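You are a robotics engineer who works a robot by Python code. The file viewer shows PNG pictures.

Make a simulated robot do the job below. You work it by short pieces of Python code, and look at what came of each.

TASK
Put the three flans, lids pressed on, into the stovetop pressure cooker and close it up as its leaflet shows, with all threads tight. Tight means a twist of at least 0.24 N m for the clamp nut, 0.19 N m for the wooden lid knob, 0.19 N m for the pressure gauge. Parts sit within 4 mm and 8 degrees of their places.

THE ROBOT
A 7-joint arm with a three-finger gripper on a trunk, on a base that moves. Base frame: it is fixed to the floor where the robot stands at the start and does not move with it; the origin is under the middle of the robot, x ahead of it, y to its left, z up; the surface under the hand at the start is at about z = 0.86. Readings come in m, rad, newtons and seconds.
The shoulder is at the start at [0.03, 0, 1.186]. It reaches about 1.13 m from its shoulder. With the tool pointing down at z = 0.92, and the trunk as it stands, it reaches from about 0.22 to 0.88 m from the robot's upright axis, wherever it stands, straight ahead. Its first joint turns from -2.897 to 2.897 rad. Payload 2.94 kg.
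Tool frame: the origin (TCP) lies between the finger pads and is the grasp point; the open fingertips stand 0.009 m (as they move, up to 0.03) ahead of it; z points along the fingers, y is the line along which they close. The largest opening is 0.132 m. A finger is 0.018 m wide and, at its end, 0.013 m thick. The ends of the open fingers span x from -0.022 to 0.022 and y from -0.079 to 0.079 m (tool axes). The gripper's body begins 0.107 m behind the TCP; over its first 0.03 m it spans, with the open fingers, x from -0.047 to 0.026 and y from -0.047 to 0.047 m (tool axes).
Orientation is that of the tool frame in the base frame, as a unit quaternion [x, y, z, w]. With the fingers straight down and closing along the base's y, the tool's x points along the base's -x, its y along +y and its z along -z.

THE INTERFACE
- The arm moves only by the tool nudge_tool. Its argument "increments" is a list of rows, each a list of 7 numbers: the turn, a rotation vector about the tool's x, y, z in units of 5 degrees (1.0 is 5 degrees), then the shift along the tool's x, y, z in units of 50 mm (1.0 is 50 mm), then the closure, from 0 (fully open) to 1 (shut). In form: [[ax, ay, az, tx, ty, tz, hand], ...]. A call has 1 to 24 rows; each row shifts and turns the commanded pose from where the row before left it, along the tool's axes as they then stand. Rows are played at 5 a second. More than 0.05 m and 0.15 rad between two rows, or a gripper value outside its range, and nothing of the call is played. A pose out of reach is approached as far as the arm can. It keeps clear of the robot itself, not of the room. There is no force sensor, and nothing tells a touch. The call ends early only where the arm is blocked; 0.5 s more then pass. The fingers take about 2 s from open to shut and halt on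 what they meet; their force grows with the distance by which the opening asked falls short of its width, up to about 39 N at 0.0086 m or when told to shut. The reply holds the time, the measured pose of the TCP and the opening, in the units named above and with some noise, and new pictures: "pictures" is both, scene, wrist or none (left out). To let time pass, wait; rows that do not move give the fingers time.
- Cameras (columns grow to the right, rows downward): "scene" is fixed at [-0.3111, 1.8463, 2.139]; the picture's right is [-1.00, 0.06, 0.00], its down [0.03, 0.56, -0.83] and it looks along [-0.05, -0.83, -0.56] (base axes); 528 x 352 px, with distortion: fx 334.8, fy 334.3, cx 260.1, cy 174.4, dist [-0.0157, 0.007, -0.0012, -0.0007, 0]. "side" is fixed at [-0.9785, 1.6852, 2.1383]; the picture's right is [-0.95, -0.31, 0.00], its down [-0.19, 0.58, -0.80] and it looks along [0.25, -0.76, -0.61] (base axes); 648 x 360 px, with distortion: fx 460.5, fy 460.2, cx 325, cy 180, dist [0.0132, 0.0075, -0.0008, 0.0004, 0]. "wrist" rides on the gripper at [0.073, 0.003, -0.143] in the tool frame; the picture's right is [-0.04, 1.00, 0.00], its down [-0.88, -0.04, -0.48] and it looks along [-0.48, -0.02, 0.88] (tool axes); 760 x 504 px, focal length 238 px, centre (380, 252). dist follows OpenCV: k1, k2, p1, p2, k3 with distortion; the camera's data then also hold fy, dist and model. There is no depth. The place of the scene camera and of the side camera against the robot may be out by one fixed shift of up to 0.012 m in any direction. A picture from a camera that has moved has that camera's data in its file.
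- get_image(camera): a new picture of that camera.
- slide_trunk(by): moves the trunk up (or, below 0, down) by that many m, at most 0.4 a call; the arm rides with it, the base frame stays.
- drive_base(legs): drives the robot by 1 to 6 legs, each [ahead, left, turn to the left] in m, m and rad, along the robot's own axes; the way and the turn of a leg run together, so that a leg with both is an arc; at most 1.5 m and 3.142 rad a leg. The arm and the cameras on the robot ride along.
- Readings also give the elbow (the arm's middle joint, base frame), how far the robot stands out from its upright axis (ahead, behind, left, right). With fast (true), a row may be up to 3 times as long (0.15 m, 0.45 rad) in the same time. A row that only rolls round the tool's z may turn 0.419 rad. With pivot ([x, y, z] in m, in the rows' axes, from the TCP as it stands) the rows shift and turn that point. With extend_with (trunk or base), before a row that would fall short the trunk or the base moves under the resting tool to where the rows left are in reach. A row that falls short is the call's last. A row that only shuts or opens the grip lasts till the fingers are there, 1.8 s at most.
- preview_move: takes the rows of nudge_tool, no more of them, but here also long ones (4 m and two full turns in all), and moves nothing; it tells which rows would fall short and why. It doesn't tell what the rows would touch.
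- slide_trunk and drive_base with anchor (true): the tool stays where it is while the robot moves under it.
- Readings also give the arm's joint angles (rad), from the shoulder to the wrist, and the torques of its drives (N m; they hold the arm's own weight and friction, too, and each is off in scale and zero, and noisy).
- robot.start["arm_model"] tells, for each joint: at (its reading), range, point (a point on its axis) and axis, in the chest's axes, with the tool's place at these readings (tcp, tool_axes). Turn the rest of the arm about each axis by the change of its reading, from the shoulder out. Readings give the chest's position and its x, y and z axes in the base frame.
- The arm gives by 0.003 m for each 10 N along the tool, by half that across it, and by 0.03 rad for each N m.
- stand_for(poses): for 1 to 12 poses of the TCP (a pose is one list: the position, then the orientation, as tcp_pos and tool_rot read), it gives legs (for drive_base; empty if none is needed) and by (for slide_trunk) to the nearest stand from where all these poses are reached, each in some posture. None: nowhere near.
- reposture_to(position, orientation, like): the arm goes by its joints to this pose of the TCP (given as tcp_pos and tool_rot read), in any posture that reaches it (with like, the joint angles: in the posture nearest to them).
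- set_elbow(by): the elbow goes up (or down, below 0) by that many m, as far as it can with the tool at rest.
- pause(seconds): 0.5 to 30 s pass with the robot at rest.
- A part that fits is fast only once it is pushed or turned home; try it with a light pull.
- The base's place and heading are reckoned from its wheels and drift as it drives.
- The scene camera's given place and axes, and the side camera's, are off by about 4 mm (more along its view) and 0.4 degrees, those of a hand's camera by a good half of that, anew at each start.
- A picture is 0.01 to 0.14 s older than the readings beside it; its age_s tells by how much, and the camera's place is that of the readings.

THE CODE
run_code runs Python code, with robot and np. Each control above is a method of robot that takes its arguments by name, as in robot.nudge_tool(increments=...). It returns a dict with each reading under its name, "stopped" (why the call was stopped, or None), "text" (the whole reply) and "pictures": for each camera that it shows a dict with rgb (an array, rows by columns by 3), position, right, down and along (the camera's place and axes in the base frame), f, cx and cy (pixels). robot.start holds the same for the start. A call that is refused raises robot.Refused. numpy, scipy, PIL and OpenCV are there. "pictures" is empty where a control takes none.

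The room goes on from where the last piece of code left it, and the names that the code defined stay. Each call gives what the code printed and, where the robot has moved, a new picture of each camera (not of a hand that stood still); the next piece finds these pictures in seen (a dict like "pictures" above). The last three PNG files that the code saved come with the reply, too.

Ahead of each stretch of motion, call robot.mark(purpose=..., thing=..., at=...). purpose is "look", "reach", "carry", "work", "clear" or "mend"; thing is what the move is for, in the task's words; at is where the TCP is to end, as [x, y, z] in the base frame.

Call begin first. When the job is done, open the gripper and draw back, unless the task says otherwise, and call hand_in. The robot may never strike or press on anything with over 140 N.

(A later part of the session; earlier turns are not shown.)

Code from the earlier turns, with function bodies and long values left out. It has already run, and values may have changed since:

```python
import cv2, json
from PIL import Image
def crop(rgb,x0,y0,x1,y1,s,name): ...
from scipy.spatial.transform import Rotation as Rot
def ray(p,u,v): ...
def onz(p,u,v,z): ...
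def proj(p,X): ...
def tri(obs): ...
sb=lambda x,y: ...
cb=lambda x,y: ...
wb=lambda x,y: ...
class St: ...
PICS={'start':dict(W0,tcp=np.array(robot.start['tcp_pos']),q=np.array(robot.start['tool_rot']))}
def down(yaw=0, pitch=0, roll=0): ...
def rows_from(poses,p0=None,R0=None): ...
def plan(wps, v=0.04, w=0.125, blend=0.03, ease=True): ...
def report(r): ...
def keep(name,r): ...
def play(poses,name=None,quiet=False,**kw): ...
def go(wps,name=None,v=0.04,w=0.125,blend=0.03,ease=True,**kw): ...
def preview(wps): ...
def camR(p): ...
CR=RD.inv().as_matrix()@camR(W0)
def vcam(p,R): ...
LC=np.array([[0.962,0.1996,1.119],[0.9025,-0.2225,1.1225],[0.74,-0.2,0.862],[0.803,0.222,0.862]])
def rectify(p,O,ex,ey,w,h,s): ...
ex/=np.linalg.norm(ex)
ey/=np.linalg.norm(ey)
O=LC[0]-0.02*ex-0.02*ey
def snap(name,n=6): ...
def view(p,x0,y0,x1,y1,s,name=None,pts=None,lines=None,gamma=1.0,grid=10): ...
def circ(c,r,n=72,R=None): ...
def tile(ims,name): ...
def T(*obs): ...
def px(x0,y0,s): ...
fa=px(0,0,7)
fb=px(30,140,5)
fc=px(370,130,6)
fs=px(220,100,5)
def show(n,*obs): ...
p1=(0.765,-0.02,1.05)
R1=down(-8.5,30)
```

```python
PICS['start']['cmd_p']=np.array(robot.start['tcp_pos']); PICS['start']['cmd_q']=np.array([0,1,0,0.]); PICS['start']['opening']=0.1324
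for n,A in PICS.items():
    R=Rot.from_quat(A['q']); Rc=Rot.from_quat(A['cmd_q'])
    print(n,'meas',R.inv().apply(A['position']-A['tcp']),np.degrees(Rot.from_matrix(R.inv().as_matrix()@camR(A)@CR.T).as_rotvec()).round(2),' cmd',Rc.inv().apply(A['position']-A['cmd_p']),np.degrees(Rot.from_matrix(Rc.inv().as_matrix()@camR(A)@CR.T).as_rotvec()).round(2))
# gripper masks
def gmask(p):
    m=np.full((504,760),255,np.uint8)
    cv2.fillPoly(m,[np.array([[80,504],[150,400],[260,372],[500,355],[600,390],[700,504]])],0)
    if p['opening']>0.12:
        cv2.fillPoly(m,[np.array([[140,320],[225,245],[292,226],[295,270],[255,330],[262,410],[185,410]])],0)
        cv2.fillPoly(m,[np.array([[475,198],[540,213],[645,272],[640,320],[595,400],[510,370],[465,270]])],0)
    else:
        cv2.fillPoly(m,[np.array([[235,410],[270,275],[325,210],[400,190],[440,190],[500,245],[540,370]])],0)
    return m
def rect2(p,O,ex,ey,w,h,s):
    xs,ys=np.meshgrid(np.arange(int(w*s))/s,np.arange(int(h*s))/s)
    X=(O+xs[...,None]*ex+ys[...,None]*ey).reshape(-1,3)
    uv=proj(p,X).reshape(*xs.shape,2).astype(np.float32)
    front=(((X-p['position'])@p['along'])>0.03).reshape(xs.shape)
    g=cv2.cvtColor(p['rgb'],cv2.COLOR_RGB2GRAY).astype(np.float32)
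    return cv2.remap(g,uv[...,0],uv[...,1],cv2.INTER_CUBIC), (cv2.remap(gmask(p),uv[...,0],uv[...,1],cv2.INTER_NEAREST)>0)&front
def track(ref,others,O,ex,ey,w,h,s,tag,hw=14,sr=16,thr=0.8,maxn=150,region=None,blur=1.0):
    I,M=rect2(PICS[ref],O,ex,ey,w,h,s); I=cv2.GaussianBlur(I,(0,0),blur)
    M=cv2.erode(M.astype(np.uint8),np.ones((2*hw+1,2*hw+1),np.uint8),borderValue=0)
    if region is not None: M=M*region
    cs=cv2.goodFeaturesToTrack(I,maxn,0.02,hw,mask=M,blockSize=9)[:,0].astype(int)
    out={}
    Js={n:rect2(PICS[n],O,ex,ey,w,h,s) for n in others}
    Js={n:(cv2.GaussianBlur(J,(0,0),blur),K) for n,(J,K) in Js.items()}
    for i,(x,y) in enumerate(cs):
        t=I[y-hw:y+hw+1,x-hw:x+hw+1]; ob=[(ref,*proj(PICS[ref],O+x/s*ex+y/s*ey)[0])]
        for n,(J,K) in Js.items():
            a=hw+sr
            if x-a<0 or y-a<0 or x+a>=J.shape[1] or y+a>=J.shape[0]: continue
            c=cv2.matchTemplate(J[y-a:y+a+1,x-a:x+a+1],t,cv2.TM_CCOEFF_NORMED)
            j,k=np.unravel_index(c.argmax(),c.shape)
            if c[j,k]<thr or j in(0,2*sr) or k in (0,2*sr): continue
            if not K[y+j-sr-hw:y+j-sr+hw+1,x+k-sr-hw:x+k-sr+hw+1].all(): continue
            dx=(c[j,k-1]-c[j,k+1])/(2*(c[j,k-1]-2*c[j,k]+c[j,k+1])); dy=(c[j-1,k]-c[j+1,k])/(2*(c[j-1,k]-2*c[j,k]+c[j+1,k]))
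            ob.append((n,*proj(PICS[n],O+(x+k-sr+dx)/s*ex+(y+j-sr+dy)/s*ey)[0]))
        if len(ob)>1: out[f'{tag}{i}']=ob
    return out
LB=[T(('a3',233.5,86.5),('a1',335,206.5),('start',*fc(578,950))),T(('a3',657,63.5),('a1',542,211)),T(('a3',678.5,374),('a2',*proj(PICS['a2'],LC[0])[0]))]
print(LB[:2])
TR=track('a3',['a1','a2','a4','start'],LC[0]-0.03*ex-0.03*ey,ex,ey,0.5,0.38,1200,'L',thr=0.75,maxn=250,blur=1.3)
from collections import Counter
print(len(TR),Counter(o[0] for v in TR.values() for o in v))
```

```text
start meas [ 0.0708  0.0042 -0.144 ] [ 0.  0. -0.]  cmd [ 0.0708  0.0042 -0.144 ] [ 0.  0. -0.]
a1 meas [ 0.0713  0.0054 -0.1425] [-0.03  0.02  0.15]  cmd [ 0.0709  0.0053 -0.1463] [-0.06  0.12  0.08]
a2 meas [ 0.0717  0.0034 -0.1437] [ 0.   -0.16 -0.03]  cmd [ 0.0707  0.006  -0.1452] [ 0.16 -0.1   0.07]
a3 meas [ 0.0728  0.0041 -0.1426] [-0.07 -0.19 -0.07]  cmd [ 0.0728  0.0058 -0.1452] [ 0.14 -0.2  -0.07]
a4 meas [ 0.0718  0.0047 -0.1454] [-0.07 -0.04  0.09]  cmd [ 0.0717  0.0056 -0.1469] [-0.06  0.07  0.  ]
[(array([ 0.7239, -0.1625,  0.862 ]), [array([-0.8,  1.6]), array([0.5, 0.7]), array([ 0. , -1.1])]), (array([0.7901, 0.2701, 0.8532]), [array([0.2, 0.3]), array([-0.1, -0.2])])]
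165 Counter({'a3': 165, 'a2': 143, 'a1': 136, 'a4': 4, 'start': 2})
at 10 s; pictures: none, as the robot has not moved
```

```python
from scipy.optimize import least_squares
from scipy.sparse import lil_matrix
X1,Y1=np.array([1.,0,0]),np.array([0,1.,0])
def regmask(O,w,h,s,c,r):
    xs,ys=np.meshgrid(np.arange(int(w*s))/s,np.arange(int(h*s))/s)
    return (np.hypot(xs+O[0]-c[0],ys+O[1]-c[1])<r).astype(np.uint8)
def blob(n,X,r,dark=True,N=None,win=None):
    # centroid of a dark/bright disc of radius r lying on the horizontal plane through X
    p=PICS[n]; s=8000; win=win or 2.2*r; X=np.array(X,float)
    for it in range(3):
        O=X-np.array([win,win,0]); I,M=rect2(p,O,X1,Y1,2*win,2*win,s)
        if not M.all(): return None
        if not dark: I=255-I
        bg=np.percentile(I,60); lo=np.percentile(I,3)
        if bg-lo<12: return None
        B=(I<(bg+lo)/2).astype(np.uint8); k,lab,stt,cen=cv2.connectedComponentsWithStats(B)
        cand=[j for j in range(1,k) if stt[j,4]>0.3*np.pi*(r*s)**2]
        if not cand: return None
        j=min(cand,key=lambda j:np.hypot(*(cen[j]-win*s)))
        X=O+np.array([cen[j][0],cen[j][1],0])/s
    if not 0.5<stt[j,4]/(np.pi*(r*s)**2)<2.2: return None
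    return (n,*proj(p,X)[0])
f4=px(250,60,5)
for i,(X,Y) in enumerate([(536,253),(649,230),(763,244),(604,341),(701,337),(655,432),(332,744),(417,753),(501,750),(1000,719)]):
    Xw=onz(PICS['a4'],*f4(X,Y),0.870)
    ob=[b for b in (blob(n,Xw,0.003,win=0.008) for n in ['a4','start','a1','a2','a3']) if b]
    if len(ob)>1: TR[f'R{i}']=ob
for i,Xw in enumerate([(0.8171,-0.469,0.878),(0.6162,-0.4716,0.878),(0.8211,-0.6715,0.878)]):
    ob=[b for b in (blob(n,Xw,0.0045,win=0.009) for n in ['a4','start','a1','a2','a3']) if b]
    if len(ob)>1: TR[f'H{i}']=ob
print({k:[o[0] for o in v] for k,v in TR.items() if k[0]!='L'})
CAL=np.zeros(7); PERR={}
def corrected(p,cal,pe=None):
    M=camR(p); U,_,Vt=np.linalg.svd(M); M=U@Vt
    pos=p['position']+M@cal[3:6]; M=M@Rot.from_rotvec(cal[:3]).as_matrix()
    if pe is not None:
        M=Rot.from_rotvec(pe[:3]).as_matrix()@M; pos=pos+pe[3:6]
    return dict(p,position=pos,right=M[:,0],down=M[:,1],along=M[:,2],f=p['f']*(1+cal[6]))
RAW={}
def ba(TR,sp=0.0004,sa=0.0008,sf=0.003,sig=0.35,verbose=True):
    for n,p in PICS.items():
        if n not in RAW: RAW[n]=p
    names=sorted({o[0] for v in TR.values() for o in v}); keys=list(TR)
    X0=np.array([tri([(RAW[n],u,v) for n,u,v in TR[k]])[0] for k in keys])
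    idx={n:[(i,o[1],o[2]) for i,k in enumerate(keys) for o in TR[k] if o[0]==n] for n in names}
    idx={n:(np.array([a[0] for a in v]),np.array([a[1:] for a in v])) for n,v in idx.items()}
    nv=len(names)
    def res(x):
        cal=x[:7]; pe=x[7:7+6*nv].reshape(nv,6); X=x[7+6*nv:].reshape(-1,3); out=[]
        for j,n in enumerate(names):
            r=(proj(corrected(RAW[n],cal,pe[j]),X[idx[n][0]])-idx[n][1]).ravel()/sig
            out.append(np.sign(r)*np.sqrt(2*(np.sqrt(1+r*r)-1)))
        out+= [cal/np.array([.004]*3+[.0025]*3+[sf]),(pe/np.array([sa]*3+[sp]*3)).ravel()]
        return np.concatenate(out)
    x=np.r_[np.zeros(7+6*nv),X0.ravel()]
    m=len(res(x)); S=lil_matrix((m,len(x)),dtype=int); r0=0
    for j,n in enumerate(names):
        for i in idx[n][0]:
            S[r0:r0+2,:7]=1; S[r0:r0+2,7+6*j:13+6*j]=1; S[r0:r0+2,7+6*nv+3*i:10+6*nv+3*i]=1; r0+=2
    for i in range(7+6*nv): S[r0+i,i]=1
    from scipy.optimize._numdiff import approx_derivative, group_columns
    from scipy.sparse import csc_matrix, identity
    from scipy.sparse.linalg import spsolve
    S=csc_matrix(S); G=group_columns(S)
    for it in range(25):
        r=res(x); J=approx_derivative(res,x,method='2-point',sparsity=(S,G),abs_step=1e-7)
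        H=(J.T@J).tocsc(); dx=spsolve(H+1e-3*identity(len(x)),-J.T@r); a=1.
        while (res(x+a*dx)**2).sum()>(r**2).sum() and a>1e-3: a/=2
        x=x+a*dx
        if np.abs(a*dx[:7]).max()<2e-6: break
    cal=x[:7]; pe=x[7:7+6*nv].reshape(nv,6); X=x[7+6*nv:].reshape(-1,3)
    sd=np.sqrt(np.diag(np.linalg.inv(H.toarray()))[:7])
    if verbose:
        print('rot deg',np.degrees(cal[:3]).round(3),'+-',np.degrees(sd[:3]).round(3),'t mm',(cal[3:6]*1e3).round(2),'+-',(sd[3:6]*1e3).round(2),'f',cal[6].round(4),sd[6].round(4))
        for j,n in enumerate(names):
            e=proj(corrected(RAW[n],cal,pe[j]),X[idx[n][0]])-idx[n][1]
            print(' ',n,len(e),'med px',np.median(np.abs(e)).round(2),np.degrees(pe[j,:3]).round(2),(pe[j,3:]*1e3).round(2))
    return cal,dict(zip(names,pe)),dict(zip(keys,X))
cal,pe,PT=ba(TR)
print({k:v for k,v in PT.items() if k[0]!='L'})
```

```text
{'R0': ['a4', 'start', 'a1', 'a3'], 'R1': ['a4', 'start', 'a1', 'a3'], 'R2': ['a4', 'start', 'a1', 'a3'], 'R3': ['a4', 'start', 'a1', 'a2', 'a3'], 'R4': ['a4', 'start', 'a1', 'a2', 'a3'], 'R5': ['a4', 'start', 'a1', 'a2', 'a3'], 'R6': ['start', 'a2', 'a3'], 'R7': ['start', 'a2', 'a3'], 'R8': ['start', 'a3'], 'R9': ['start', 'a1', 'a2', 'a3'], 'H0': ['a4', 'start', 'a2', 'a3'], 'H1': ['a4', 'start', 'a1'], 'H2': ['a4', 'start', 'a1']}
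rot deg [-0.223  0.307 -0.327] +- [0.103 0.067 0.101] t mm [ 0.03 -0.04  1.55] +- [2.43 0.97 1.13] f 0.0005 0.0019
  a1 145 med px 0.06 [-0.01 -0.    0.01] [-0.04 -0.02 -0.09]
  a2 150 med px 0.03 [0.05 0.02 0.03] [ 0.22  0.64 -0.06]
  a3 176 med px 0.04 [-0.04 -0.   -0.06] [-0.17 -0.58  0.14]
  a4 13 med px 0.06 [-0.02 -0.    0.03] [-0.06 -0.32 -0.08]
  start 15 med px 0.08 [ 0.05 -0.01  0.01] [0.05 0.27 0.08]
{'R0': array([ 0.7067, -0.3033,  0.8739]), 'R1': array([ 0.7067, -0.2783,  0.8738]), 'R2': array([ 0.7136, -0.2543,  0.8738]), 'R3': array([ 0.7259, -0.292 ,  0.874 ]), 'R4': array([ 0.7289, -0.2703,  0.8739]), 'R5': array([ 0.7463, -0.2838,  0.8741]), 'R6': array([ 0.8054, -0.3804,  0.8743]), 'R7': array([ 0.8114, -0.3589,  0.8744]), 'R8': array([ 0.814 , -0.3371,  0.8746]), 'R9': array([ 0.8326, -0.2069,  0.8709]), 'H0': array([ 0.8205, -0.4629,  0.8824]), 'H1': array([ 0.6205, -0.4669,  0.8818]), 'H2': array([ 0.8252, -0.6632,  0.8828])}
at 10 s; pictures: none, as the robot has not moved
```

```python
TR.pop('R9',None)
def apply_cal(cal,pe):
    global CAL,PERR
    CAL=cal; PERR=pe
    for n in list(PICS):
        if n not in RAW: RAW[n]=PICS[n]
        PICS[n]=corrected(RAW[n],cal,pe.get(n))
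_keep=keep
def keep(name,r):
    p=_keep(name,r); RAW[name]=p; PICS[name]=corrected(p,CAL); return PICS[name]
cal,pe,PT=ba(TR); apply_cal(cal,pe)
def mount():
    ts=[];Rs=[]
    for n,A in RAW.items():
        R=Rot.from_quat(A['q']); ts.append(R.inv().apply(A['position']-A['tcp'])); Rs.append(Rot.from_matrix(R.inv().as_matrix()@camR(A)))
    return np.mean(ts,0),Rot.concatenate(Rs).mean().as_matrix(),np.std(ts,0)
CT,CR,sd=mount(); print(CT,sd)
def toolcam(p=None):
    c=dict(position=CT,right=CR[:,0],down=CR[:,1],along=CR[:,2],f=237.5,cx=380.,cy=252.)
    c=corrected(c,CAL)
    if p is not None: c['rgb']=PICS[p]['rgb']
    return c
def ony(c,u,v,y):
    o,d=ray(c,u,v); return o+d*(y-o[1])/d[1]
def onx(c,u,v,x):
    o,d=ray(c,u,v); return o+d*(x-o[0])/d[0]
tc=toolcam()
print('tips a4',ony(tc,*f4(835,701),0.02665),ony(tc,*f4(829,869),0.02665),ony(tc,*f4(472,802),-0.02665))
print('tips a4 by x',onx(tc,*f4(835,701),0.022),onx(tc,*f4(829,869),-0.004),onx(tc,*f4(472,802),0.009))
show('knob top',('a2',*fa(752,1048)),('start',*fc(313,1222)),('a4',*f4(668,762)))
view('a4',310,185,460,290,10,'a.png')
view('a3',250,195,530,300,6,'b.png')
```

```text
rot deg [-0.226  0.31  -0.334] +- [0.103 0.067 0.101] t mm [ 0.12 -0.17  1.38] +- [2.43 0.97 1.13] f 0.0007 0.0019
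  a1 144 med px 0.05 [-0.01 -0.    0.01] [-0.06 -0.04 -0.08]
  a2 149 med px 0.03 [0.05 0.01 0.03] [ 0.2   0.64 -0.06]
  a3 175 med px 0.04 [-0.04  0.   -0.06] [-0.13 -0.59  0.13]
  a4 13 med px 0.06 [-0.02 -0.    0.03] [-0.04 -0.3  -0.09]
  start 14 med px 0.06 [ 0.05 -0.01  0.02] [0.04 0.29 0.1 ]
[ 0.0717  0.0043 -0.1436] [0.0007 0.0007 0.001 ]
tips a4 [0.0265 0.0267 0.0083] [0.003  0.0267 0.0079] [ 0.0035 -0.0267  0.0374]
tips a4 by x [0.022  0.0289 0.0235] [-0.004   0.0289  0.0234] [ 0.009  -0.0241  0.0228]
knob top [ 0.7947 -0.2908  0.9616] [[-0.1, -1.5], [0.1, 0.9], [-0.7, -0.8]]
at 10 s; pictures: a.png, b.png
```

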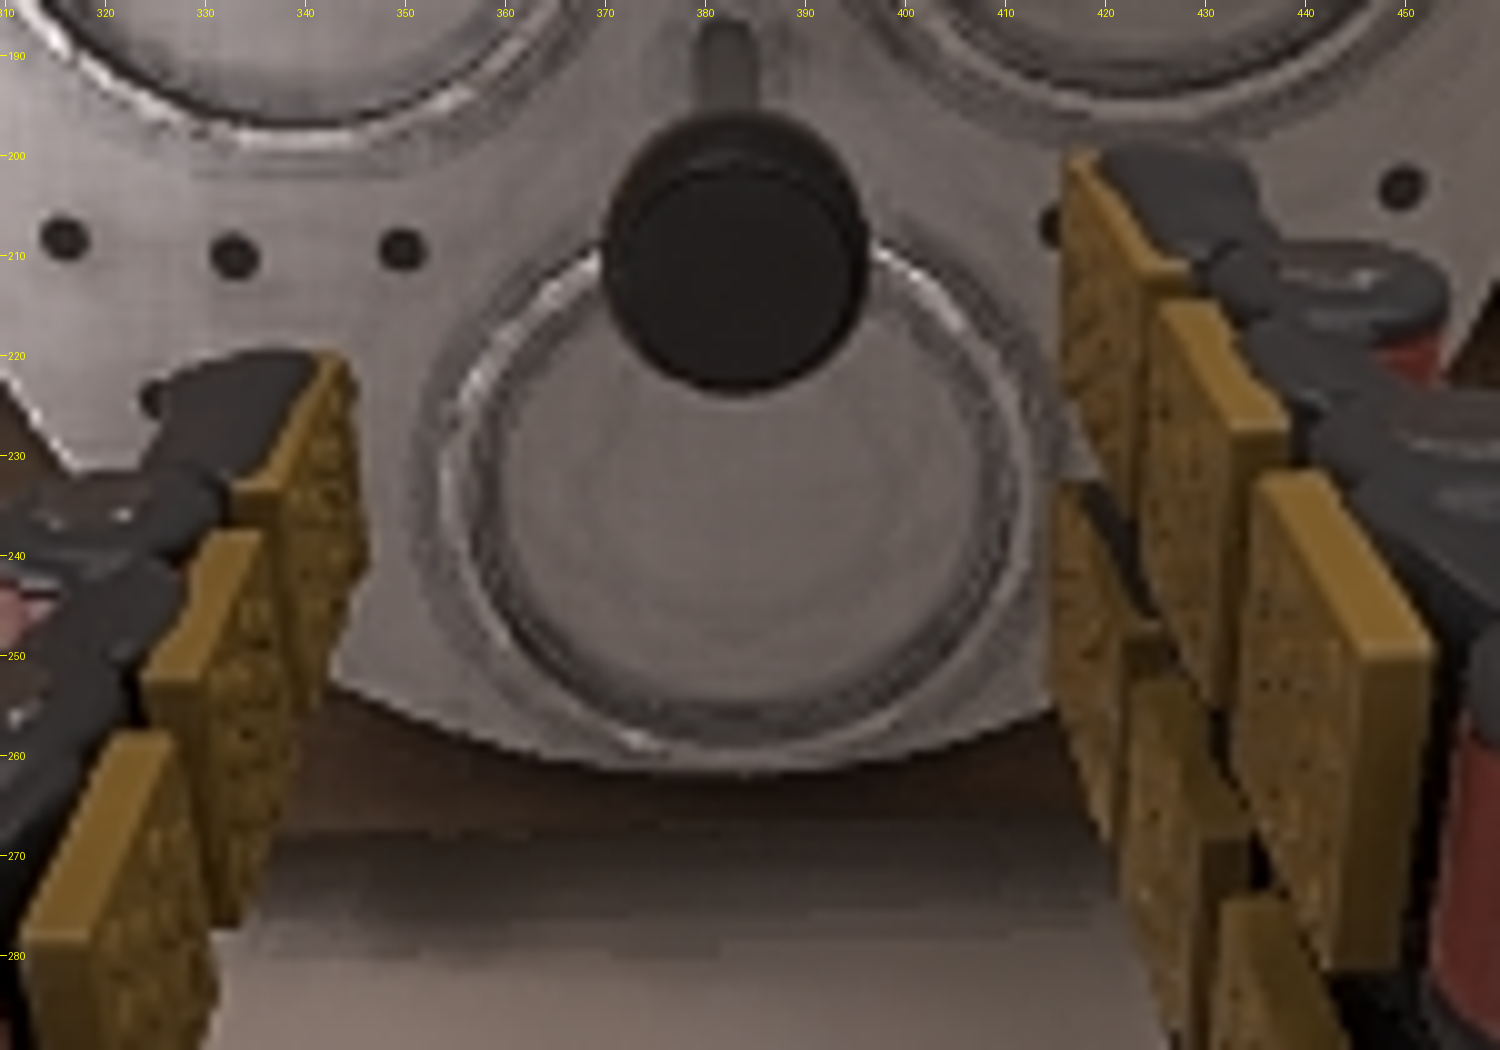

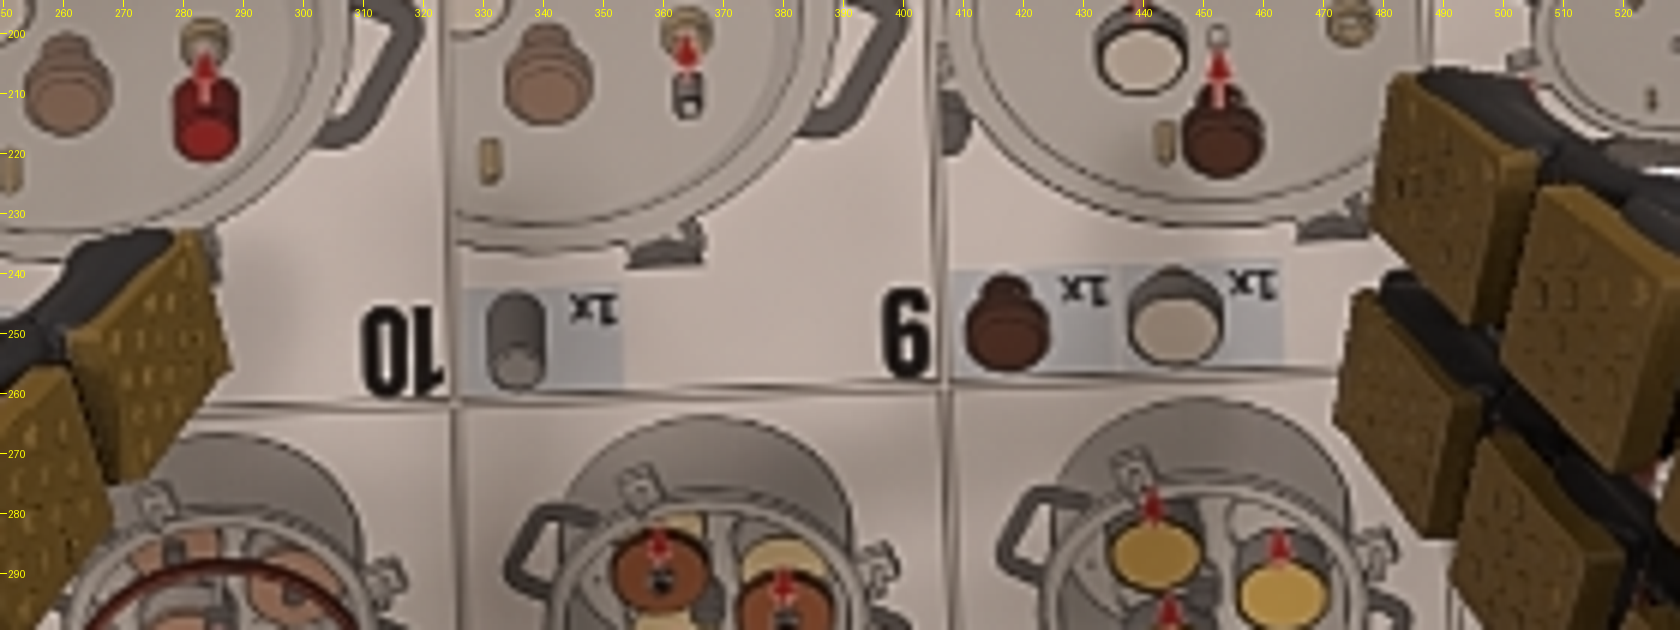

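```python
f10=px(310,185,10); f6=px(250,195,6)
tc=toolcam()
for n,uv,x in [('R near',f10(1063,152),0.022),('R near back',f10(1143,268),0.022),('R far',f10(1053,482),-0.004),('L',f10(350,355),0.009),('L far',f10(369,565),-0.009),('L back',f10(277,490),0.009),
               ('open R',f6(1393,78),0.022),('open R far',f6(1352,295),-0.004),('open R far2',f6(1333,412),-0.022),('open L',f6(205,232),0.009),('open L far',f6(232,365),-0.009)]:
    print(n,onx(tc,*uv,x))
```

```text
R near [0.022  0.0284 0.0236]
R near back [ 0.022   0.03   -0.0016]
R far [-0.004   0.0287  0.0245]
L [ 0.009  -0.0236  0.0225]
L far [-0.009  -0.0243  0.0242]
L back [ 0.009  -0.0253 -0.0015]
open R [0.022  0.0667 0.0017]
open R far [-0.004   0.0669  0.003 ]
open R far2 [-0.022   0.0687  0.0068]
open L [ 0.009  -0.0614  0.0019]
open L far [-0.009  -0.0631  0.0041]
at 10 s; pictures: none, as the robot has not moved
```

```python
import inspect
FING=[(f10(1063,152),0.022,f10(350,355),0.009),(f10(1143,268),0.022,f10(277,490),0.009),(f6(1393,78),0.022,f6(205,232),0.009)]
def fing_res(cal):
    c=corrected(dict(position=CT,right=CR[:,0],down=CR[:,1],along=CR[:,2],f=237.5,cx=380.,cy=252.),cal)
    return np.array([(onx(c,*a,xa)[1]+onx(c,*b,xb)[1])/0.0012 for a,xa,b,xb in FING])
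def ba(TR,sp=0.0004,sa=0.0008,sf=0.002,sig=0.3,verbose=True,fing=True):
    names=sorted({o[0] for v in TR.values() for o in v}); keys=list(TR)
    X0=np.array([tri([(PICS[n],u,v) for n,u,v in TR[k]])[0] for k in keys])
    idx={n:[(i,o[1],o[2]) for i,k in enumerate(keys) for o in TR[k] if o[0]==n] for n in names}
    idx={n:(np.array([a[0] for a in v]),np.array([a[1:] for a in v])) for n,v in idx.items()}
    nv=len(names)
    def res(x):
        cal=x[:7]; pe=x[7:7+6*nv].reshape(nv,6); X=x[7+6*nv:].reshape(-1,3); out=[]
        for j,n in enumerate(names):
            r=(proj(corrected(RAW[n],cal,pe[j]),X[idx[n][0]])-idx[n][1]).ravel()/sig
            out.append(np.sign(r)*np.sqrt(2*(np.sqrt(1+r*r)-1)))
        out+= [cal/np.array([.004]*3+[.0025]*3+[sf]),(pe/np.array([sa]*3+[sp]*3)).ravel(),fing_res(cal)*(1 if fing else 1e-3)]
        return np.concatenate(out)
    x=np.r_[CAL,np.concatenate([PERR.get(n,np.zeros(6)) for n in names]),X0.ravel()]
    m=len(res(x)); S=lil_matrix((m,len(x)),dtype=int); r0=0
    for j,n in enumerate(names):
        for i in idx[n][0]:
            S[r0:r0+2,:7]=1; S[r0:r0+2,7+6*j:13+6*j]=1; S[r0:r0+2,7+6*nv+3*i:10+6*nv+3*i]=1; r0+=2
    for i in range(7+6*nv): S[r0+i,i]=1
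    S[r0+7+6*nv:,:7]=1
    from scipy.optimize._numdiff import approx_derivative, group_columns
    from scipy.sparse import csc_matrix, identity
    from scipy.sparse.linalg import spsolve
    S=csc_matrix(S); G=group_columns(S)
    for it in range(25):
        r=res(x); J=approx_derivative(res,x,method='2-point',sparsity=(S,G),abs_step=1e-7)
        H=(J.T@J).tocsc(); dx=spsolve(H+1e-3*identity(len(x)),-J.T@r); a=1.
        while (res(x+a*dx)**2).sum()>(r**2).sum() and a>1e-3: a/=2
        x=x+a*dx
        if np.abs(a*dx[:7]).max()<2e-6: break
    cal=x[:7]; pe=x[7:7+6*nv].reshape(nv,6); X=x[7+6*nv:].reshape(-1,3)
    sd=np.sqrt(np.diag(np.linalg.inv(H.toarray()))[:7])
    if verbose:
        print('rot deg',np.degrees(cal[:3]).round(3),'+-',np.degrees(sd[:3]).round(3),'t mm',(cal[3:6]*1e3).round(2),'+-',(sd[3:6]*1e3).round(2),'f',cal[6].round(4),sd[6].round(4),'fing',(fing_res(cal)*0.6).round(2))
        for j,n in enumerate(names):
            e=proj(corrected(RAW[n],cal,pe[j]),X[idx[n][0]])-idx[n][1]
            print(' ',n,len(e),'med px',np.median(np.abs(e)).round(2),np.degrees(pe[j,:3]).round(2),(pe[j,3:]*1e3).round(2))
    return cal,dict(zip(names,pe)),dict(zip(keys,X))
cal,pe,PT=ba(TR); apply_cal(cal,pe)
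from scipy.ndimage import map_coordinates, gaussian_filter, gaussian_filter1d
def edgepts(n,c,r,span=0.003,pol=0,N=120,thr=4,chan=None,arc=None,mask=True,R=None):
    p=PICS[n] if isinstance(n,str) else n
    img=p['rgb'].astype(float); g=img.mean(2) if chan is None else img@np.array(chan,float)
    M=gmask(p) if mask else np.ones((504,760)); out=[]
    rs=np.linspace(r-span,r+span,61)
    for t in np.linspace(0,2*np.pi,N,endpoint=False):
        if arc is not None and not any((np.degrees(t)-a)%360<=(b-a) for a,b in arc): continue
        D=np.outer(rs,[np.cos(t),np.sin(t),0])
        X=np.array(c)+(D if R is None else R.apply(D)); uv=proj(p,X)
        if uv.min()<1 or uv[:,0].max()>758 or uv[:,1].max()>502 or ((X[0]-p['position'])@p['along'])<0: continue
        if not M[uv[:,1].astype(int),uv[:,0].astype(int)].all(): continue
        pr=map_coordinates(g,[uv[:,1],uv[:,0]],order=1); step=np.linalg.norm(uv[-1]-uv[0])/60
        d=gaussian_filter1d(pr,max(0.5/step,0.5),order=1,mode='nearest')/step
        d=np.abs(d) if pol==0 else d*pol
        k=d.argmax()
        if 1<k<59 and d[k]>thr: out.append(uv[k])
    return np.array(out).reshape(-1,2)
def fitcirc(views,c,r,fixz=False,fixr=False,spans=(0.004,0.002),**kw):
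    x=np.r_[c,r].astype(float); free=[0,1]+([] if fixz else [2])+([] if fixr else [3])
    for sp in spans:
        E={n:edgepts(n,x[:3],x[3],sp,**kw) for n in views}
        def res(y,det=False):
            z=x.copy(); z[free]=y; out=[]
            for n,e in E.items():
                p=PICS[n]
                if len(e)==0: out.append(np.zeros(0)); continue
                d=p['along']+np.outer((e[:,0]-p['cx'])/p['f'],p['right'])+np.outer((e[:,1]-p['cy'])/p['f'],p['down'])
                X=p['position']+d*((z[2]-p['position'][2])/d[:,2])[:,None]
                v=X[:,:2]-z[:2]; rr=np.linalg.norm(v,axis=1); Y=X.copy(); Y[:,:2]=z[:2]+v/rr[:,None]*z[3]
                out.append(np.sign(rr-z[3])*np.linalg.norm(proj(p,Y)-e,axis=1))
            return out if det else np.concatenate(out)
        s=least_squares(res,x[free],loss='cauchy',f_scale=0.3,x_scale=0.001); det=res(s.x,True); x[free]=s.x
    print('circle',x.round(4),{n:(len(d),round(float(np.median(np.abs(d))),2) if len(d) else None) for n,d in zip(E,det)})
    return x
rack=fitcirc(['a4','a3','a1','start'],(0.796,-0.292,0.874),0.102,pol=-1)
show('knob top',('a2',*fa(752,1048)),('start',*fc(313,1222)),('a4',*f10(735,280)))
pot_in=fitcirc(['a1','start'],(0.468,-0.205,0.985),0.11,pol=1,spans=(0.012,0.005,0.002))
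view('a1',60,0,410,200,4,'a.png',lines=[circ(pot_in[:3],pot_in[3])])
view('start',390,130,600,290,6,'b.png',lines=[circ(pot_in[:3],pot_in[3])])
```

```text
rot deg [-0.208  0.31  -0.344] +- [0.097 0.064 0.095] t mm [-2.28 -0.    1.64] +- [0.39 0.92 1.04] f 0.0004 0.0015 fing [-0.03 -0.06  0.25]
  a1 144 med px 0.05 [-0.01 -0.    0.01] [-0.09 -0.04 -0.07]
  a2 149 med px 0.02 [0.05 0.01 0.04] [ 0.21  0.62 -0.08]
  a3 175 med px 0.04 [-0.05  0.   -0.06] [-0.12 -0.59  0.15]
  a4 13 med px 0.05 [-0.02 -0.    0.03] [-0.03 -0.3  -0.09]
  start 14 med px 0.06 [ 0.05 -0.01  0.02] [0.03 0.31 0.09]
circle [ 0.796  -0.289   0.8735  0.1034] {'a4': (27, 0.27), 'a3': (35, 0.23), 'a1': (47, 0.2), 'start': (49, 0.12)}
knob top [ 0.7947 -0.2933  0.9615] [[0.1, -1.4], [0.1, 0.9], [-0.7, -1.1]]
circle [ 0.4752 -0.1922  0.9856  0.1153] {'a1': (46, 0.66), 'start': (67, 0.22)}
at 10 s; pictures: a.png, b.png
```

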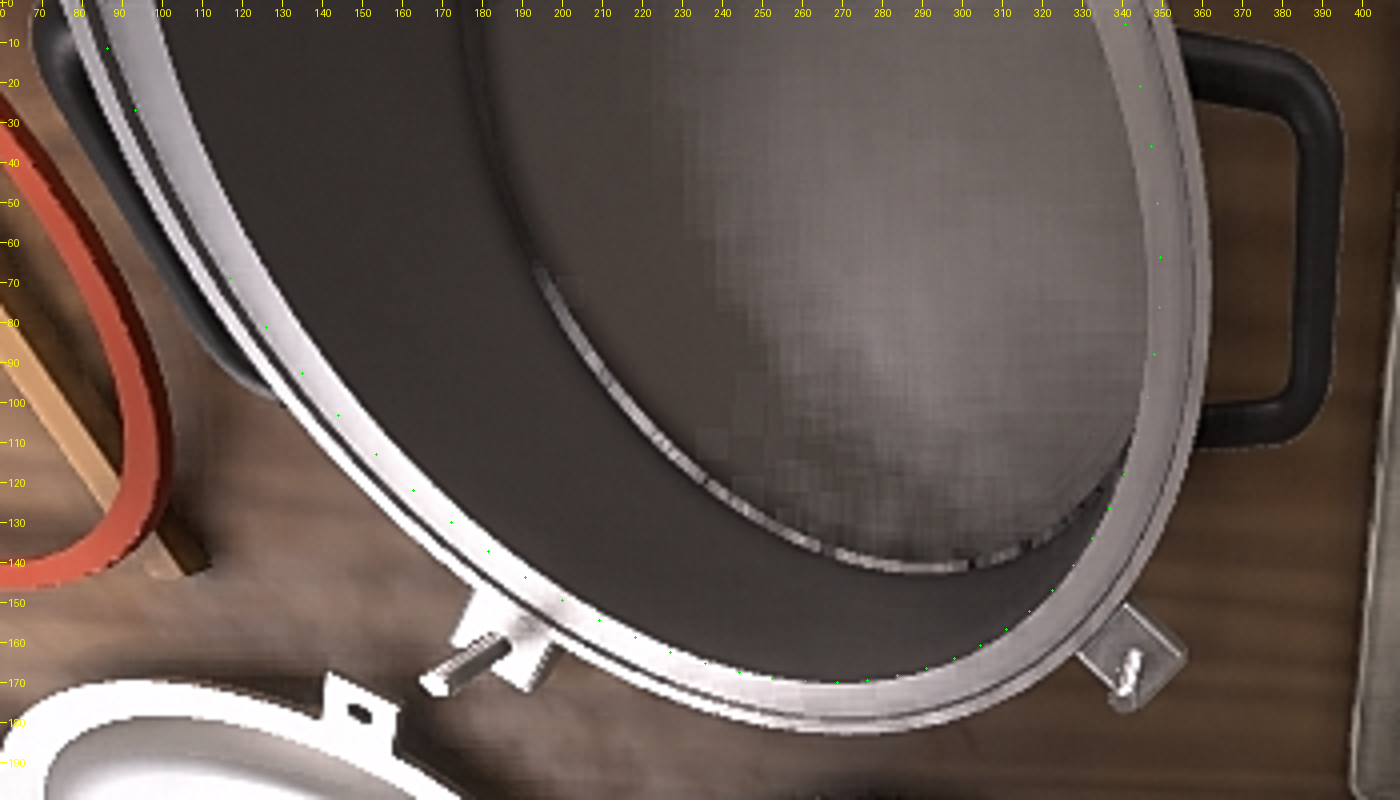

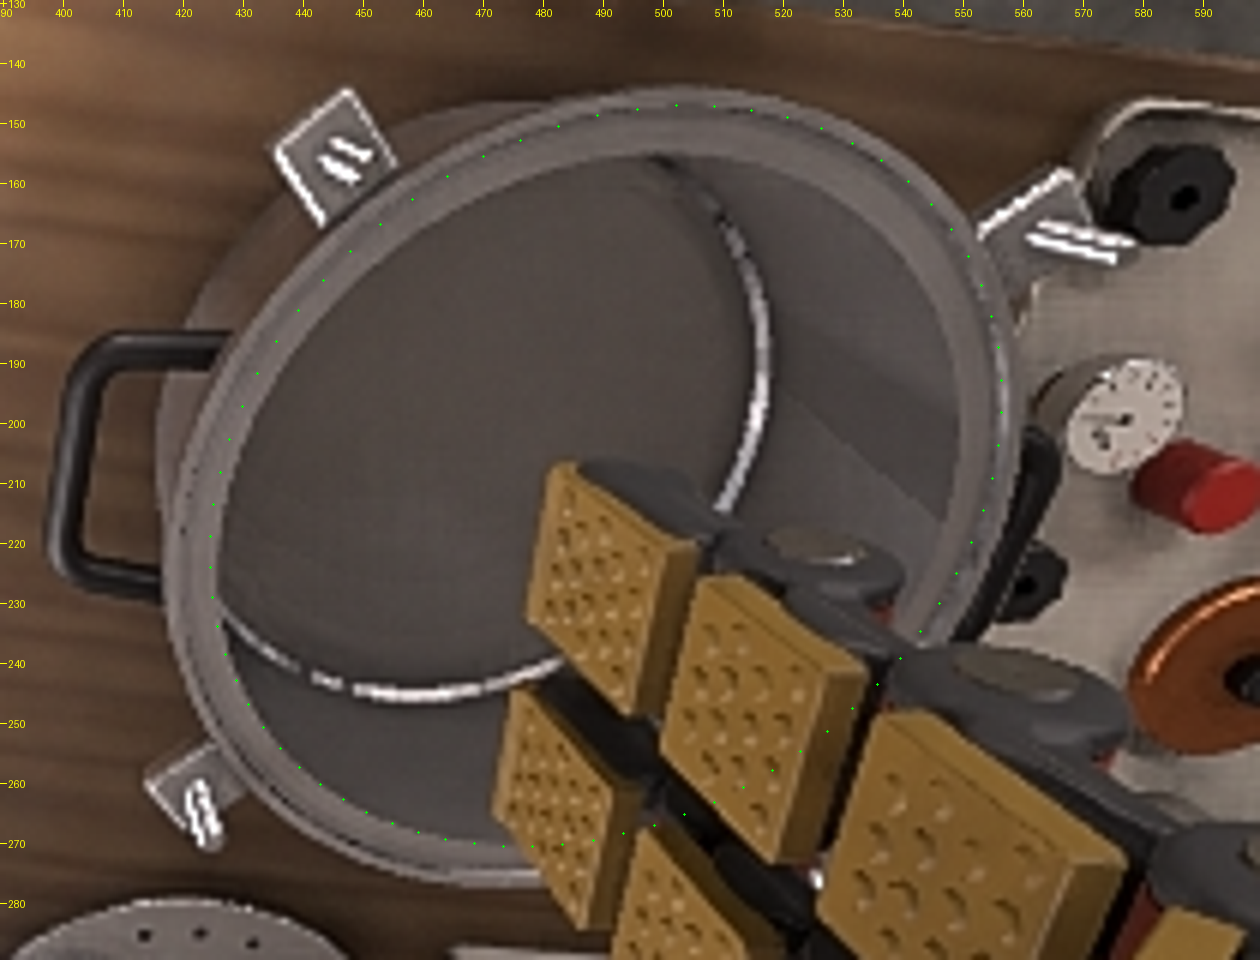

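```python
def seedcirc(E,c,r,fixz=False):
    def res(z):
        out=[]
        for n,e in E.items():
            for u,v in e:
                X=onz(PICS[n],u,v,c[2] if fixz else z[2]); out.append(np.linalg.norm(X[:2]-z[:2])-z[3])
        return np.array(out)
    s=least_squares(res,np.r_[c,r]); print('seed',s.x.round(4),np.abs(s.fun).max().round(4)); return s.x
g1=px(60,0,4); g2=px(390,130,6)
x=seedcirc({'a1':[g1(158,10),g1(240,235),g1(500,540),g1(840,682),g1(1050,595),g1(1147,350),g1(1097,10)],'start':[g2(680,153),g2(900,260),g2(960,420),g2(220,560),g2(300,340),g2(480,825)]},(0.47,-0.2,0.985),0.107)
pot_in=fitcirc(['a1','start'],x[:3],x[3],pol=1,spans=(0.003,0.002))
pot_out=fitcirc(['a1','start'],pot_in[:3]+[0,0,0.002],pot_in[3]+0.0165,pol=-1,spans=(0.003,0.002))
for nm,(X,Y) in dict(a=(345,160),b=(1075,238),c=(200,790)).items(): print(nm,onz(PICS['start'],*g2(X,Y),0.985))
show('stud top',('a1',*fb(693,157)),('start',*fc(329,840)))
show('stud base',('a1',*fb(772,103)),('start',*fc(317,790)))
print(onz(PICS['a1'],*g1(1133,660),0.982))
cen=np.array([0.7965,-0.2915,0.874])
for k in range(9): print(k,np.linalg.norm((PT[f'R{k}']-cen)[:2]).round(4),np.degrees(np.arctan2(*(PT[f'R{k}']-cen)[1::-1])).round(1),PT[f'R{k}'])
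rack=fitcirc(['a4','a3','a1','start'],cen,0.102,pol=-1,fixz=True,spans=(0.003,0.002),thr=8)
view('a4',280,70,490,280,6,'a.png',lines=[circ(rack[:3],rack[3]),circ((0.796,-0.292,0.962),0.012),circ((0.796,-0.292,0.95),0.012)])
view('a3',40,60,250,240,6,'b.png',lines=[circ(rack[:3],rack[3]),circ((0.796,-0.292,0.962),0.012),circ((0.796,-0.292,0.95),0.012)])
```

```text
seed [ 0.4816 -0.1928  0.9781  0.1104] 0.0048
circle [ 0.4831 -0.1928  0.9789  0.1107] {'a1': (75, 0.12), 'start': (85, 0.09)}
circle [ 0.483  -0.1929  0.982   0.1269] {'a1': (71, 0.14), 'start': (85, 0.14)}
a [ 0.3702 -0.2774  0.985 ]
b [ 0.3972 -0.0758  0.985 ]
c [ 0.5646 -0.306   0.985 ]
stud top [ 0.5686 -0.307   1.0101] [[-0.0, -0.4], [-0.0, 0.2]]
stud base [ 0.5679 -0.3061  0.9798] [[-0.0, -0.2], [-0.0, 0.1]]
[ 0.5947 -0.107   0.982 ]
0 0.0913 -171.1 [ 0.7063 -0.3056  0.874 ]
1 0.0908 173.1 [ 0.7063 -0.2806  0.8739]
2 0.0903 157.2 [ 0.7132 -0.2566  0.8738]
3 0.071 -177.7 [ 0.7255 -0.2943  0.874 ]
4 0.0706 164.5 [ 0.7285 -0.2726  0.874 ]
5 0.0509 173.9 [ 0.7459 -0.2861  0.8742]
6 0.0914 -84.7 [ 0.8049 -0.3825  0.8744]
7 0.071 -78.3 [ 0.8109 -0.361   0.8746]
8 0.0506 -70.3 [ 0.8135 -0.3392  0.8748]
circle [ 0.7971 -0.2886  0.874   0.1023] {'a4': (23, 0.3), 'a3': (15, 0.38), 'a1': (33, 0.18), 'start': (40, 0.08)}
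at 10 s; pictures: a.png, b.png
```

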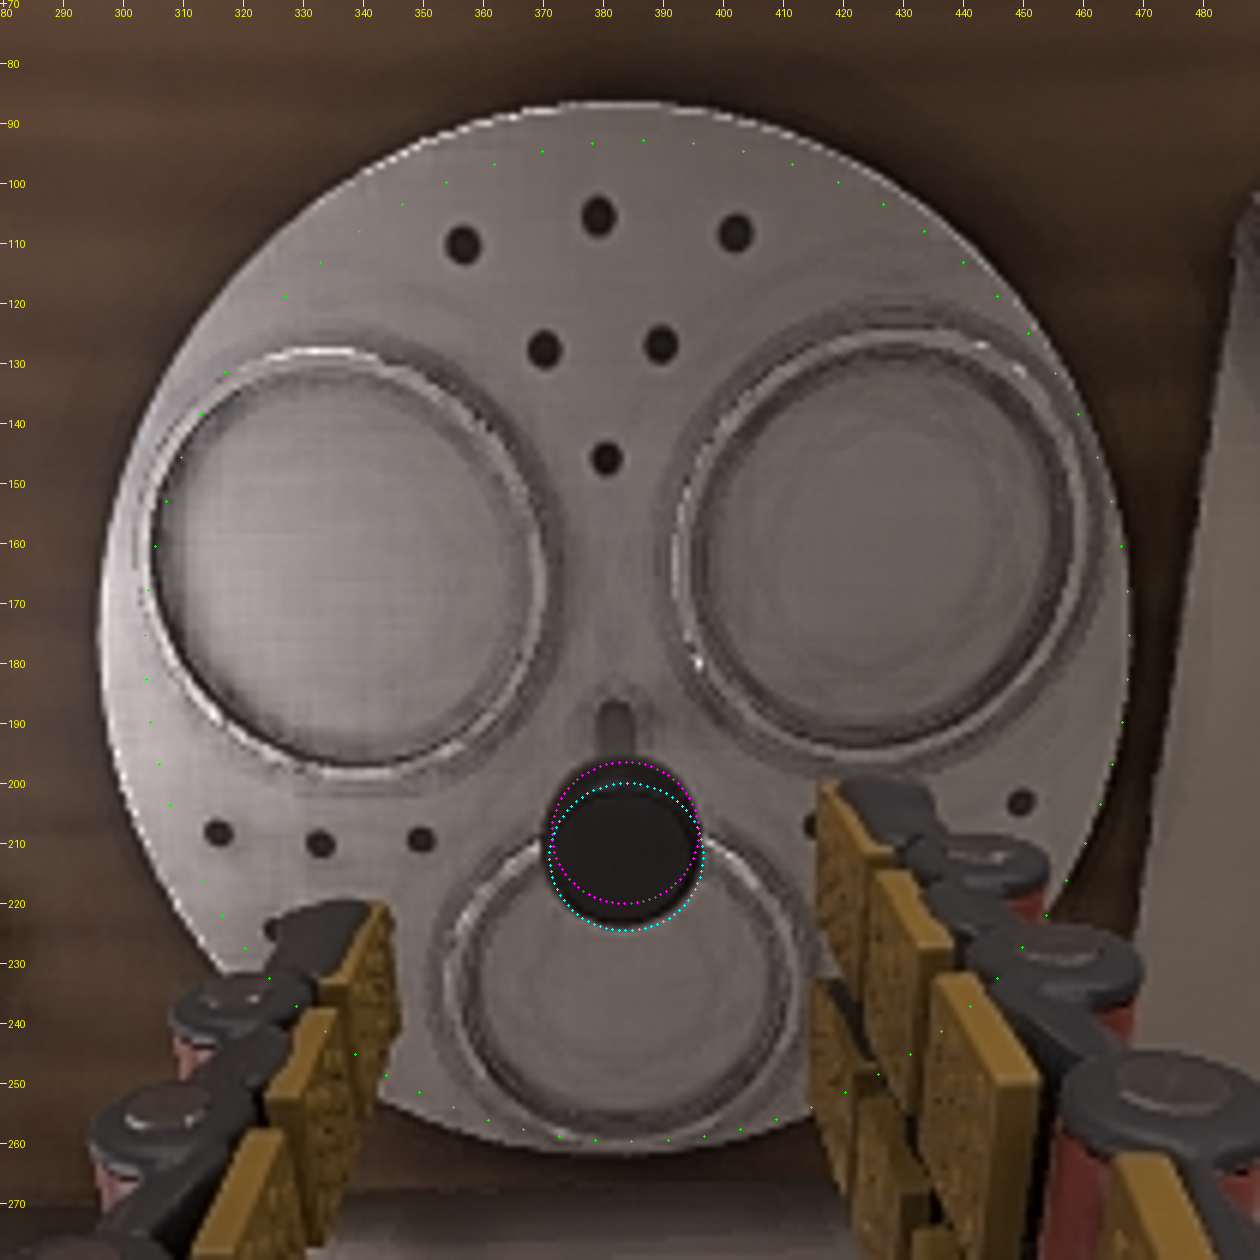

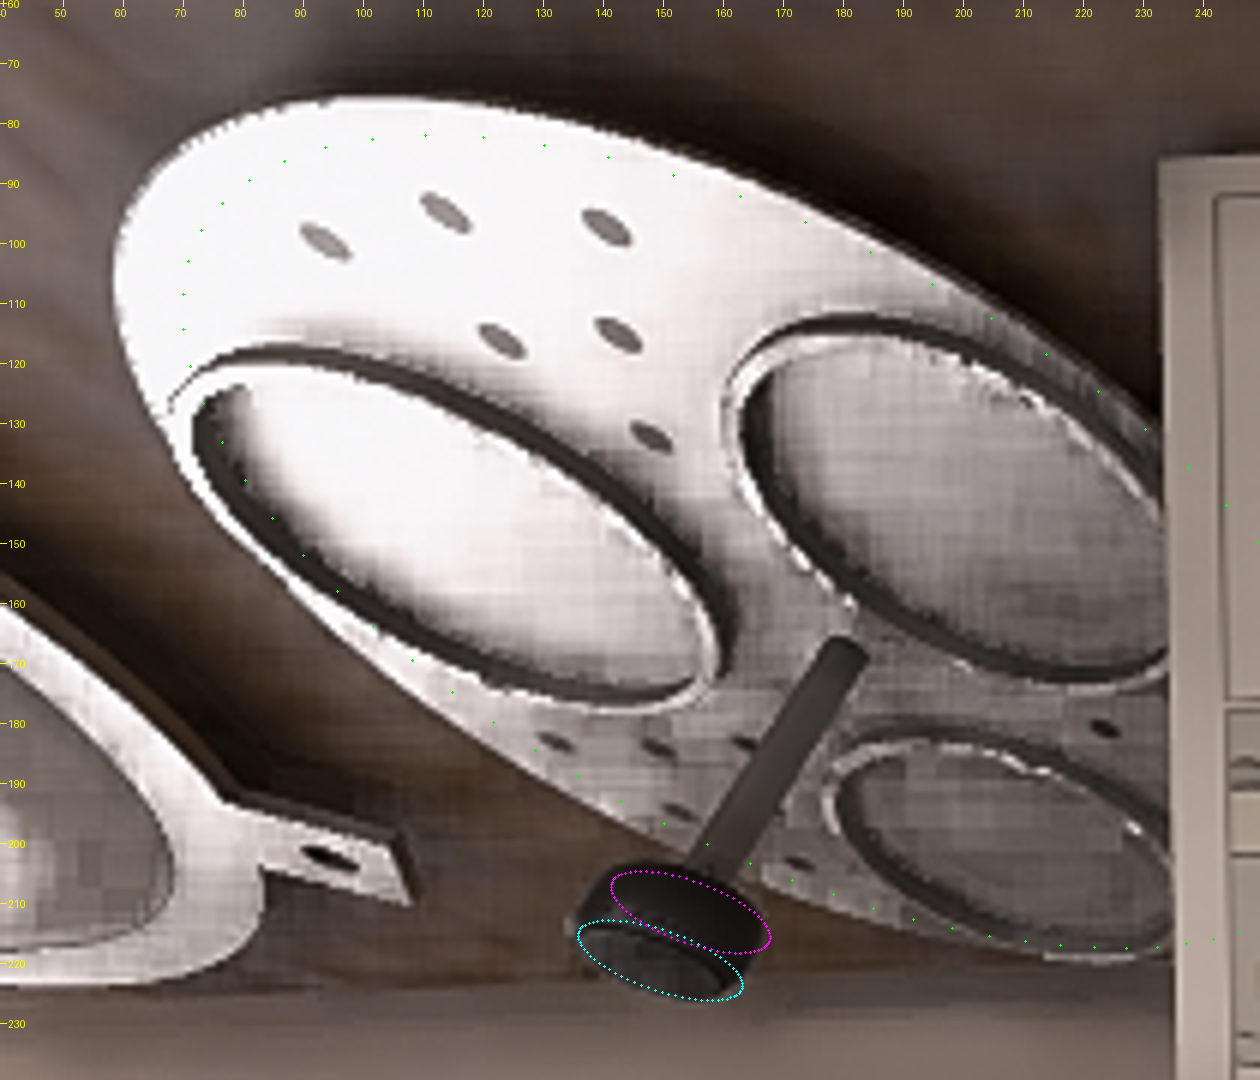

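```python
rack=fitcirc(['a4','a3','a1','start'],(0.7955,-0.2925,0.874),0.1075,pol=-1,fixz=True,spans=(0.003,0.002),thr=6)
cen=rack[:3]
for k in range(9): print(k,np.linalg.norm((PT[f'R{k}']-cen)[:2]).round(4),np.degrees(np.arctan2(*(PT[f'R{k}']-cen)[1::-1])).round(1))
th=np.radians(-6.5)
rings=[cen+0.064*np.array([np.cos(th+a),np.sin(th+a),0])+[0,0,0.004] for a in (0,2*np.pi/3,-2*np.pi/3)]
view('a4',280,70,490,280,6,'a.png',lines=[circ(rack[:3],rack[3]),circ((*cen[:2],0.962),0.012),circ((*cen[:2],0.947),0.012)]+[circ(c,0.037) for c in rings])
view('a3',40,60,250,240,6,'b.png',lines=[circ(rack[:3],rack[3]),circ((*cen[:2],0.962),0.012),circ((*cen[:2],0.947),0.012)]+[circ(c,0.037) for c in rings])
studs=np.array([[0.3702,-0.2774],[0.3972,-0.0758],[0.5946,-0.107],[0.568,-0.3065]])
print([(np.linalg.norm(s-pot_in[:2]).round(4),np.degrees(np.arctan2(*(s-pot_in[:2])[::-1])).round(1)) for s in studs])
```

```text
circle [ 0.7954 -0.2928  0.874   0.1071] {'a4': (73, 0.14), 'a3': (86, 0.32), 'a1': (79, 0.19), 'start': (111, 0.12)}
0 0.09 -171.9
1 0.09 172.2
2 0.0899 156.2
3 0.0699 -178.8
4 0.07 163.2
5 0.05 172.2
6 0.0902 -84.0
7 0.0699 -77.2
8 0.0498 -68.7
[(np.float64(0.141), np.float64(-143.2)), (np.float64(0.1452), np.float64(126.3)), (np.float64(0.1407), np.float64(37.6)), (np.float64(0.1419), np.float64(-53.2))]
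at 10 s; pictures: a.png, b.png
```

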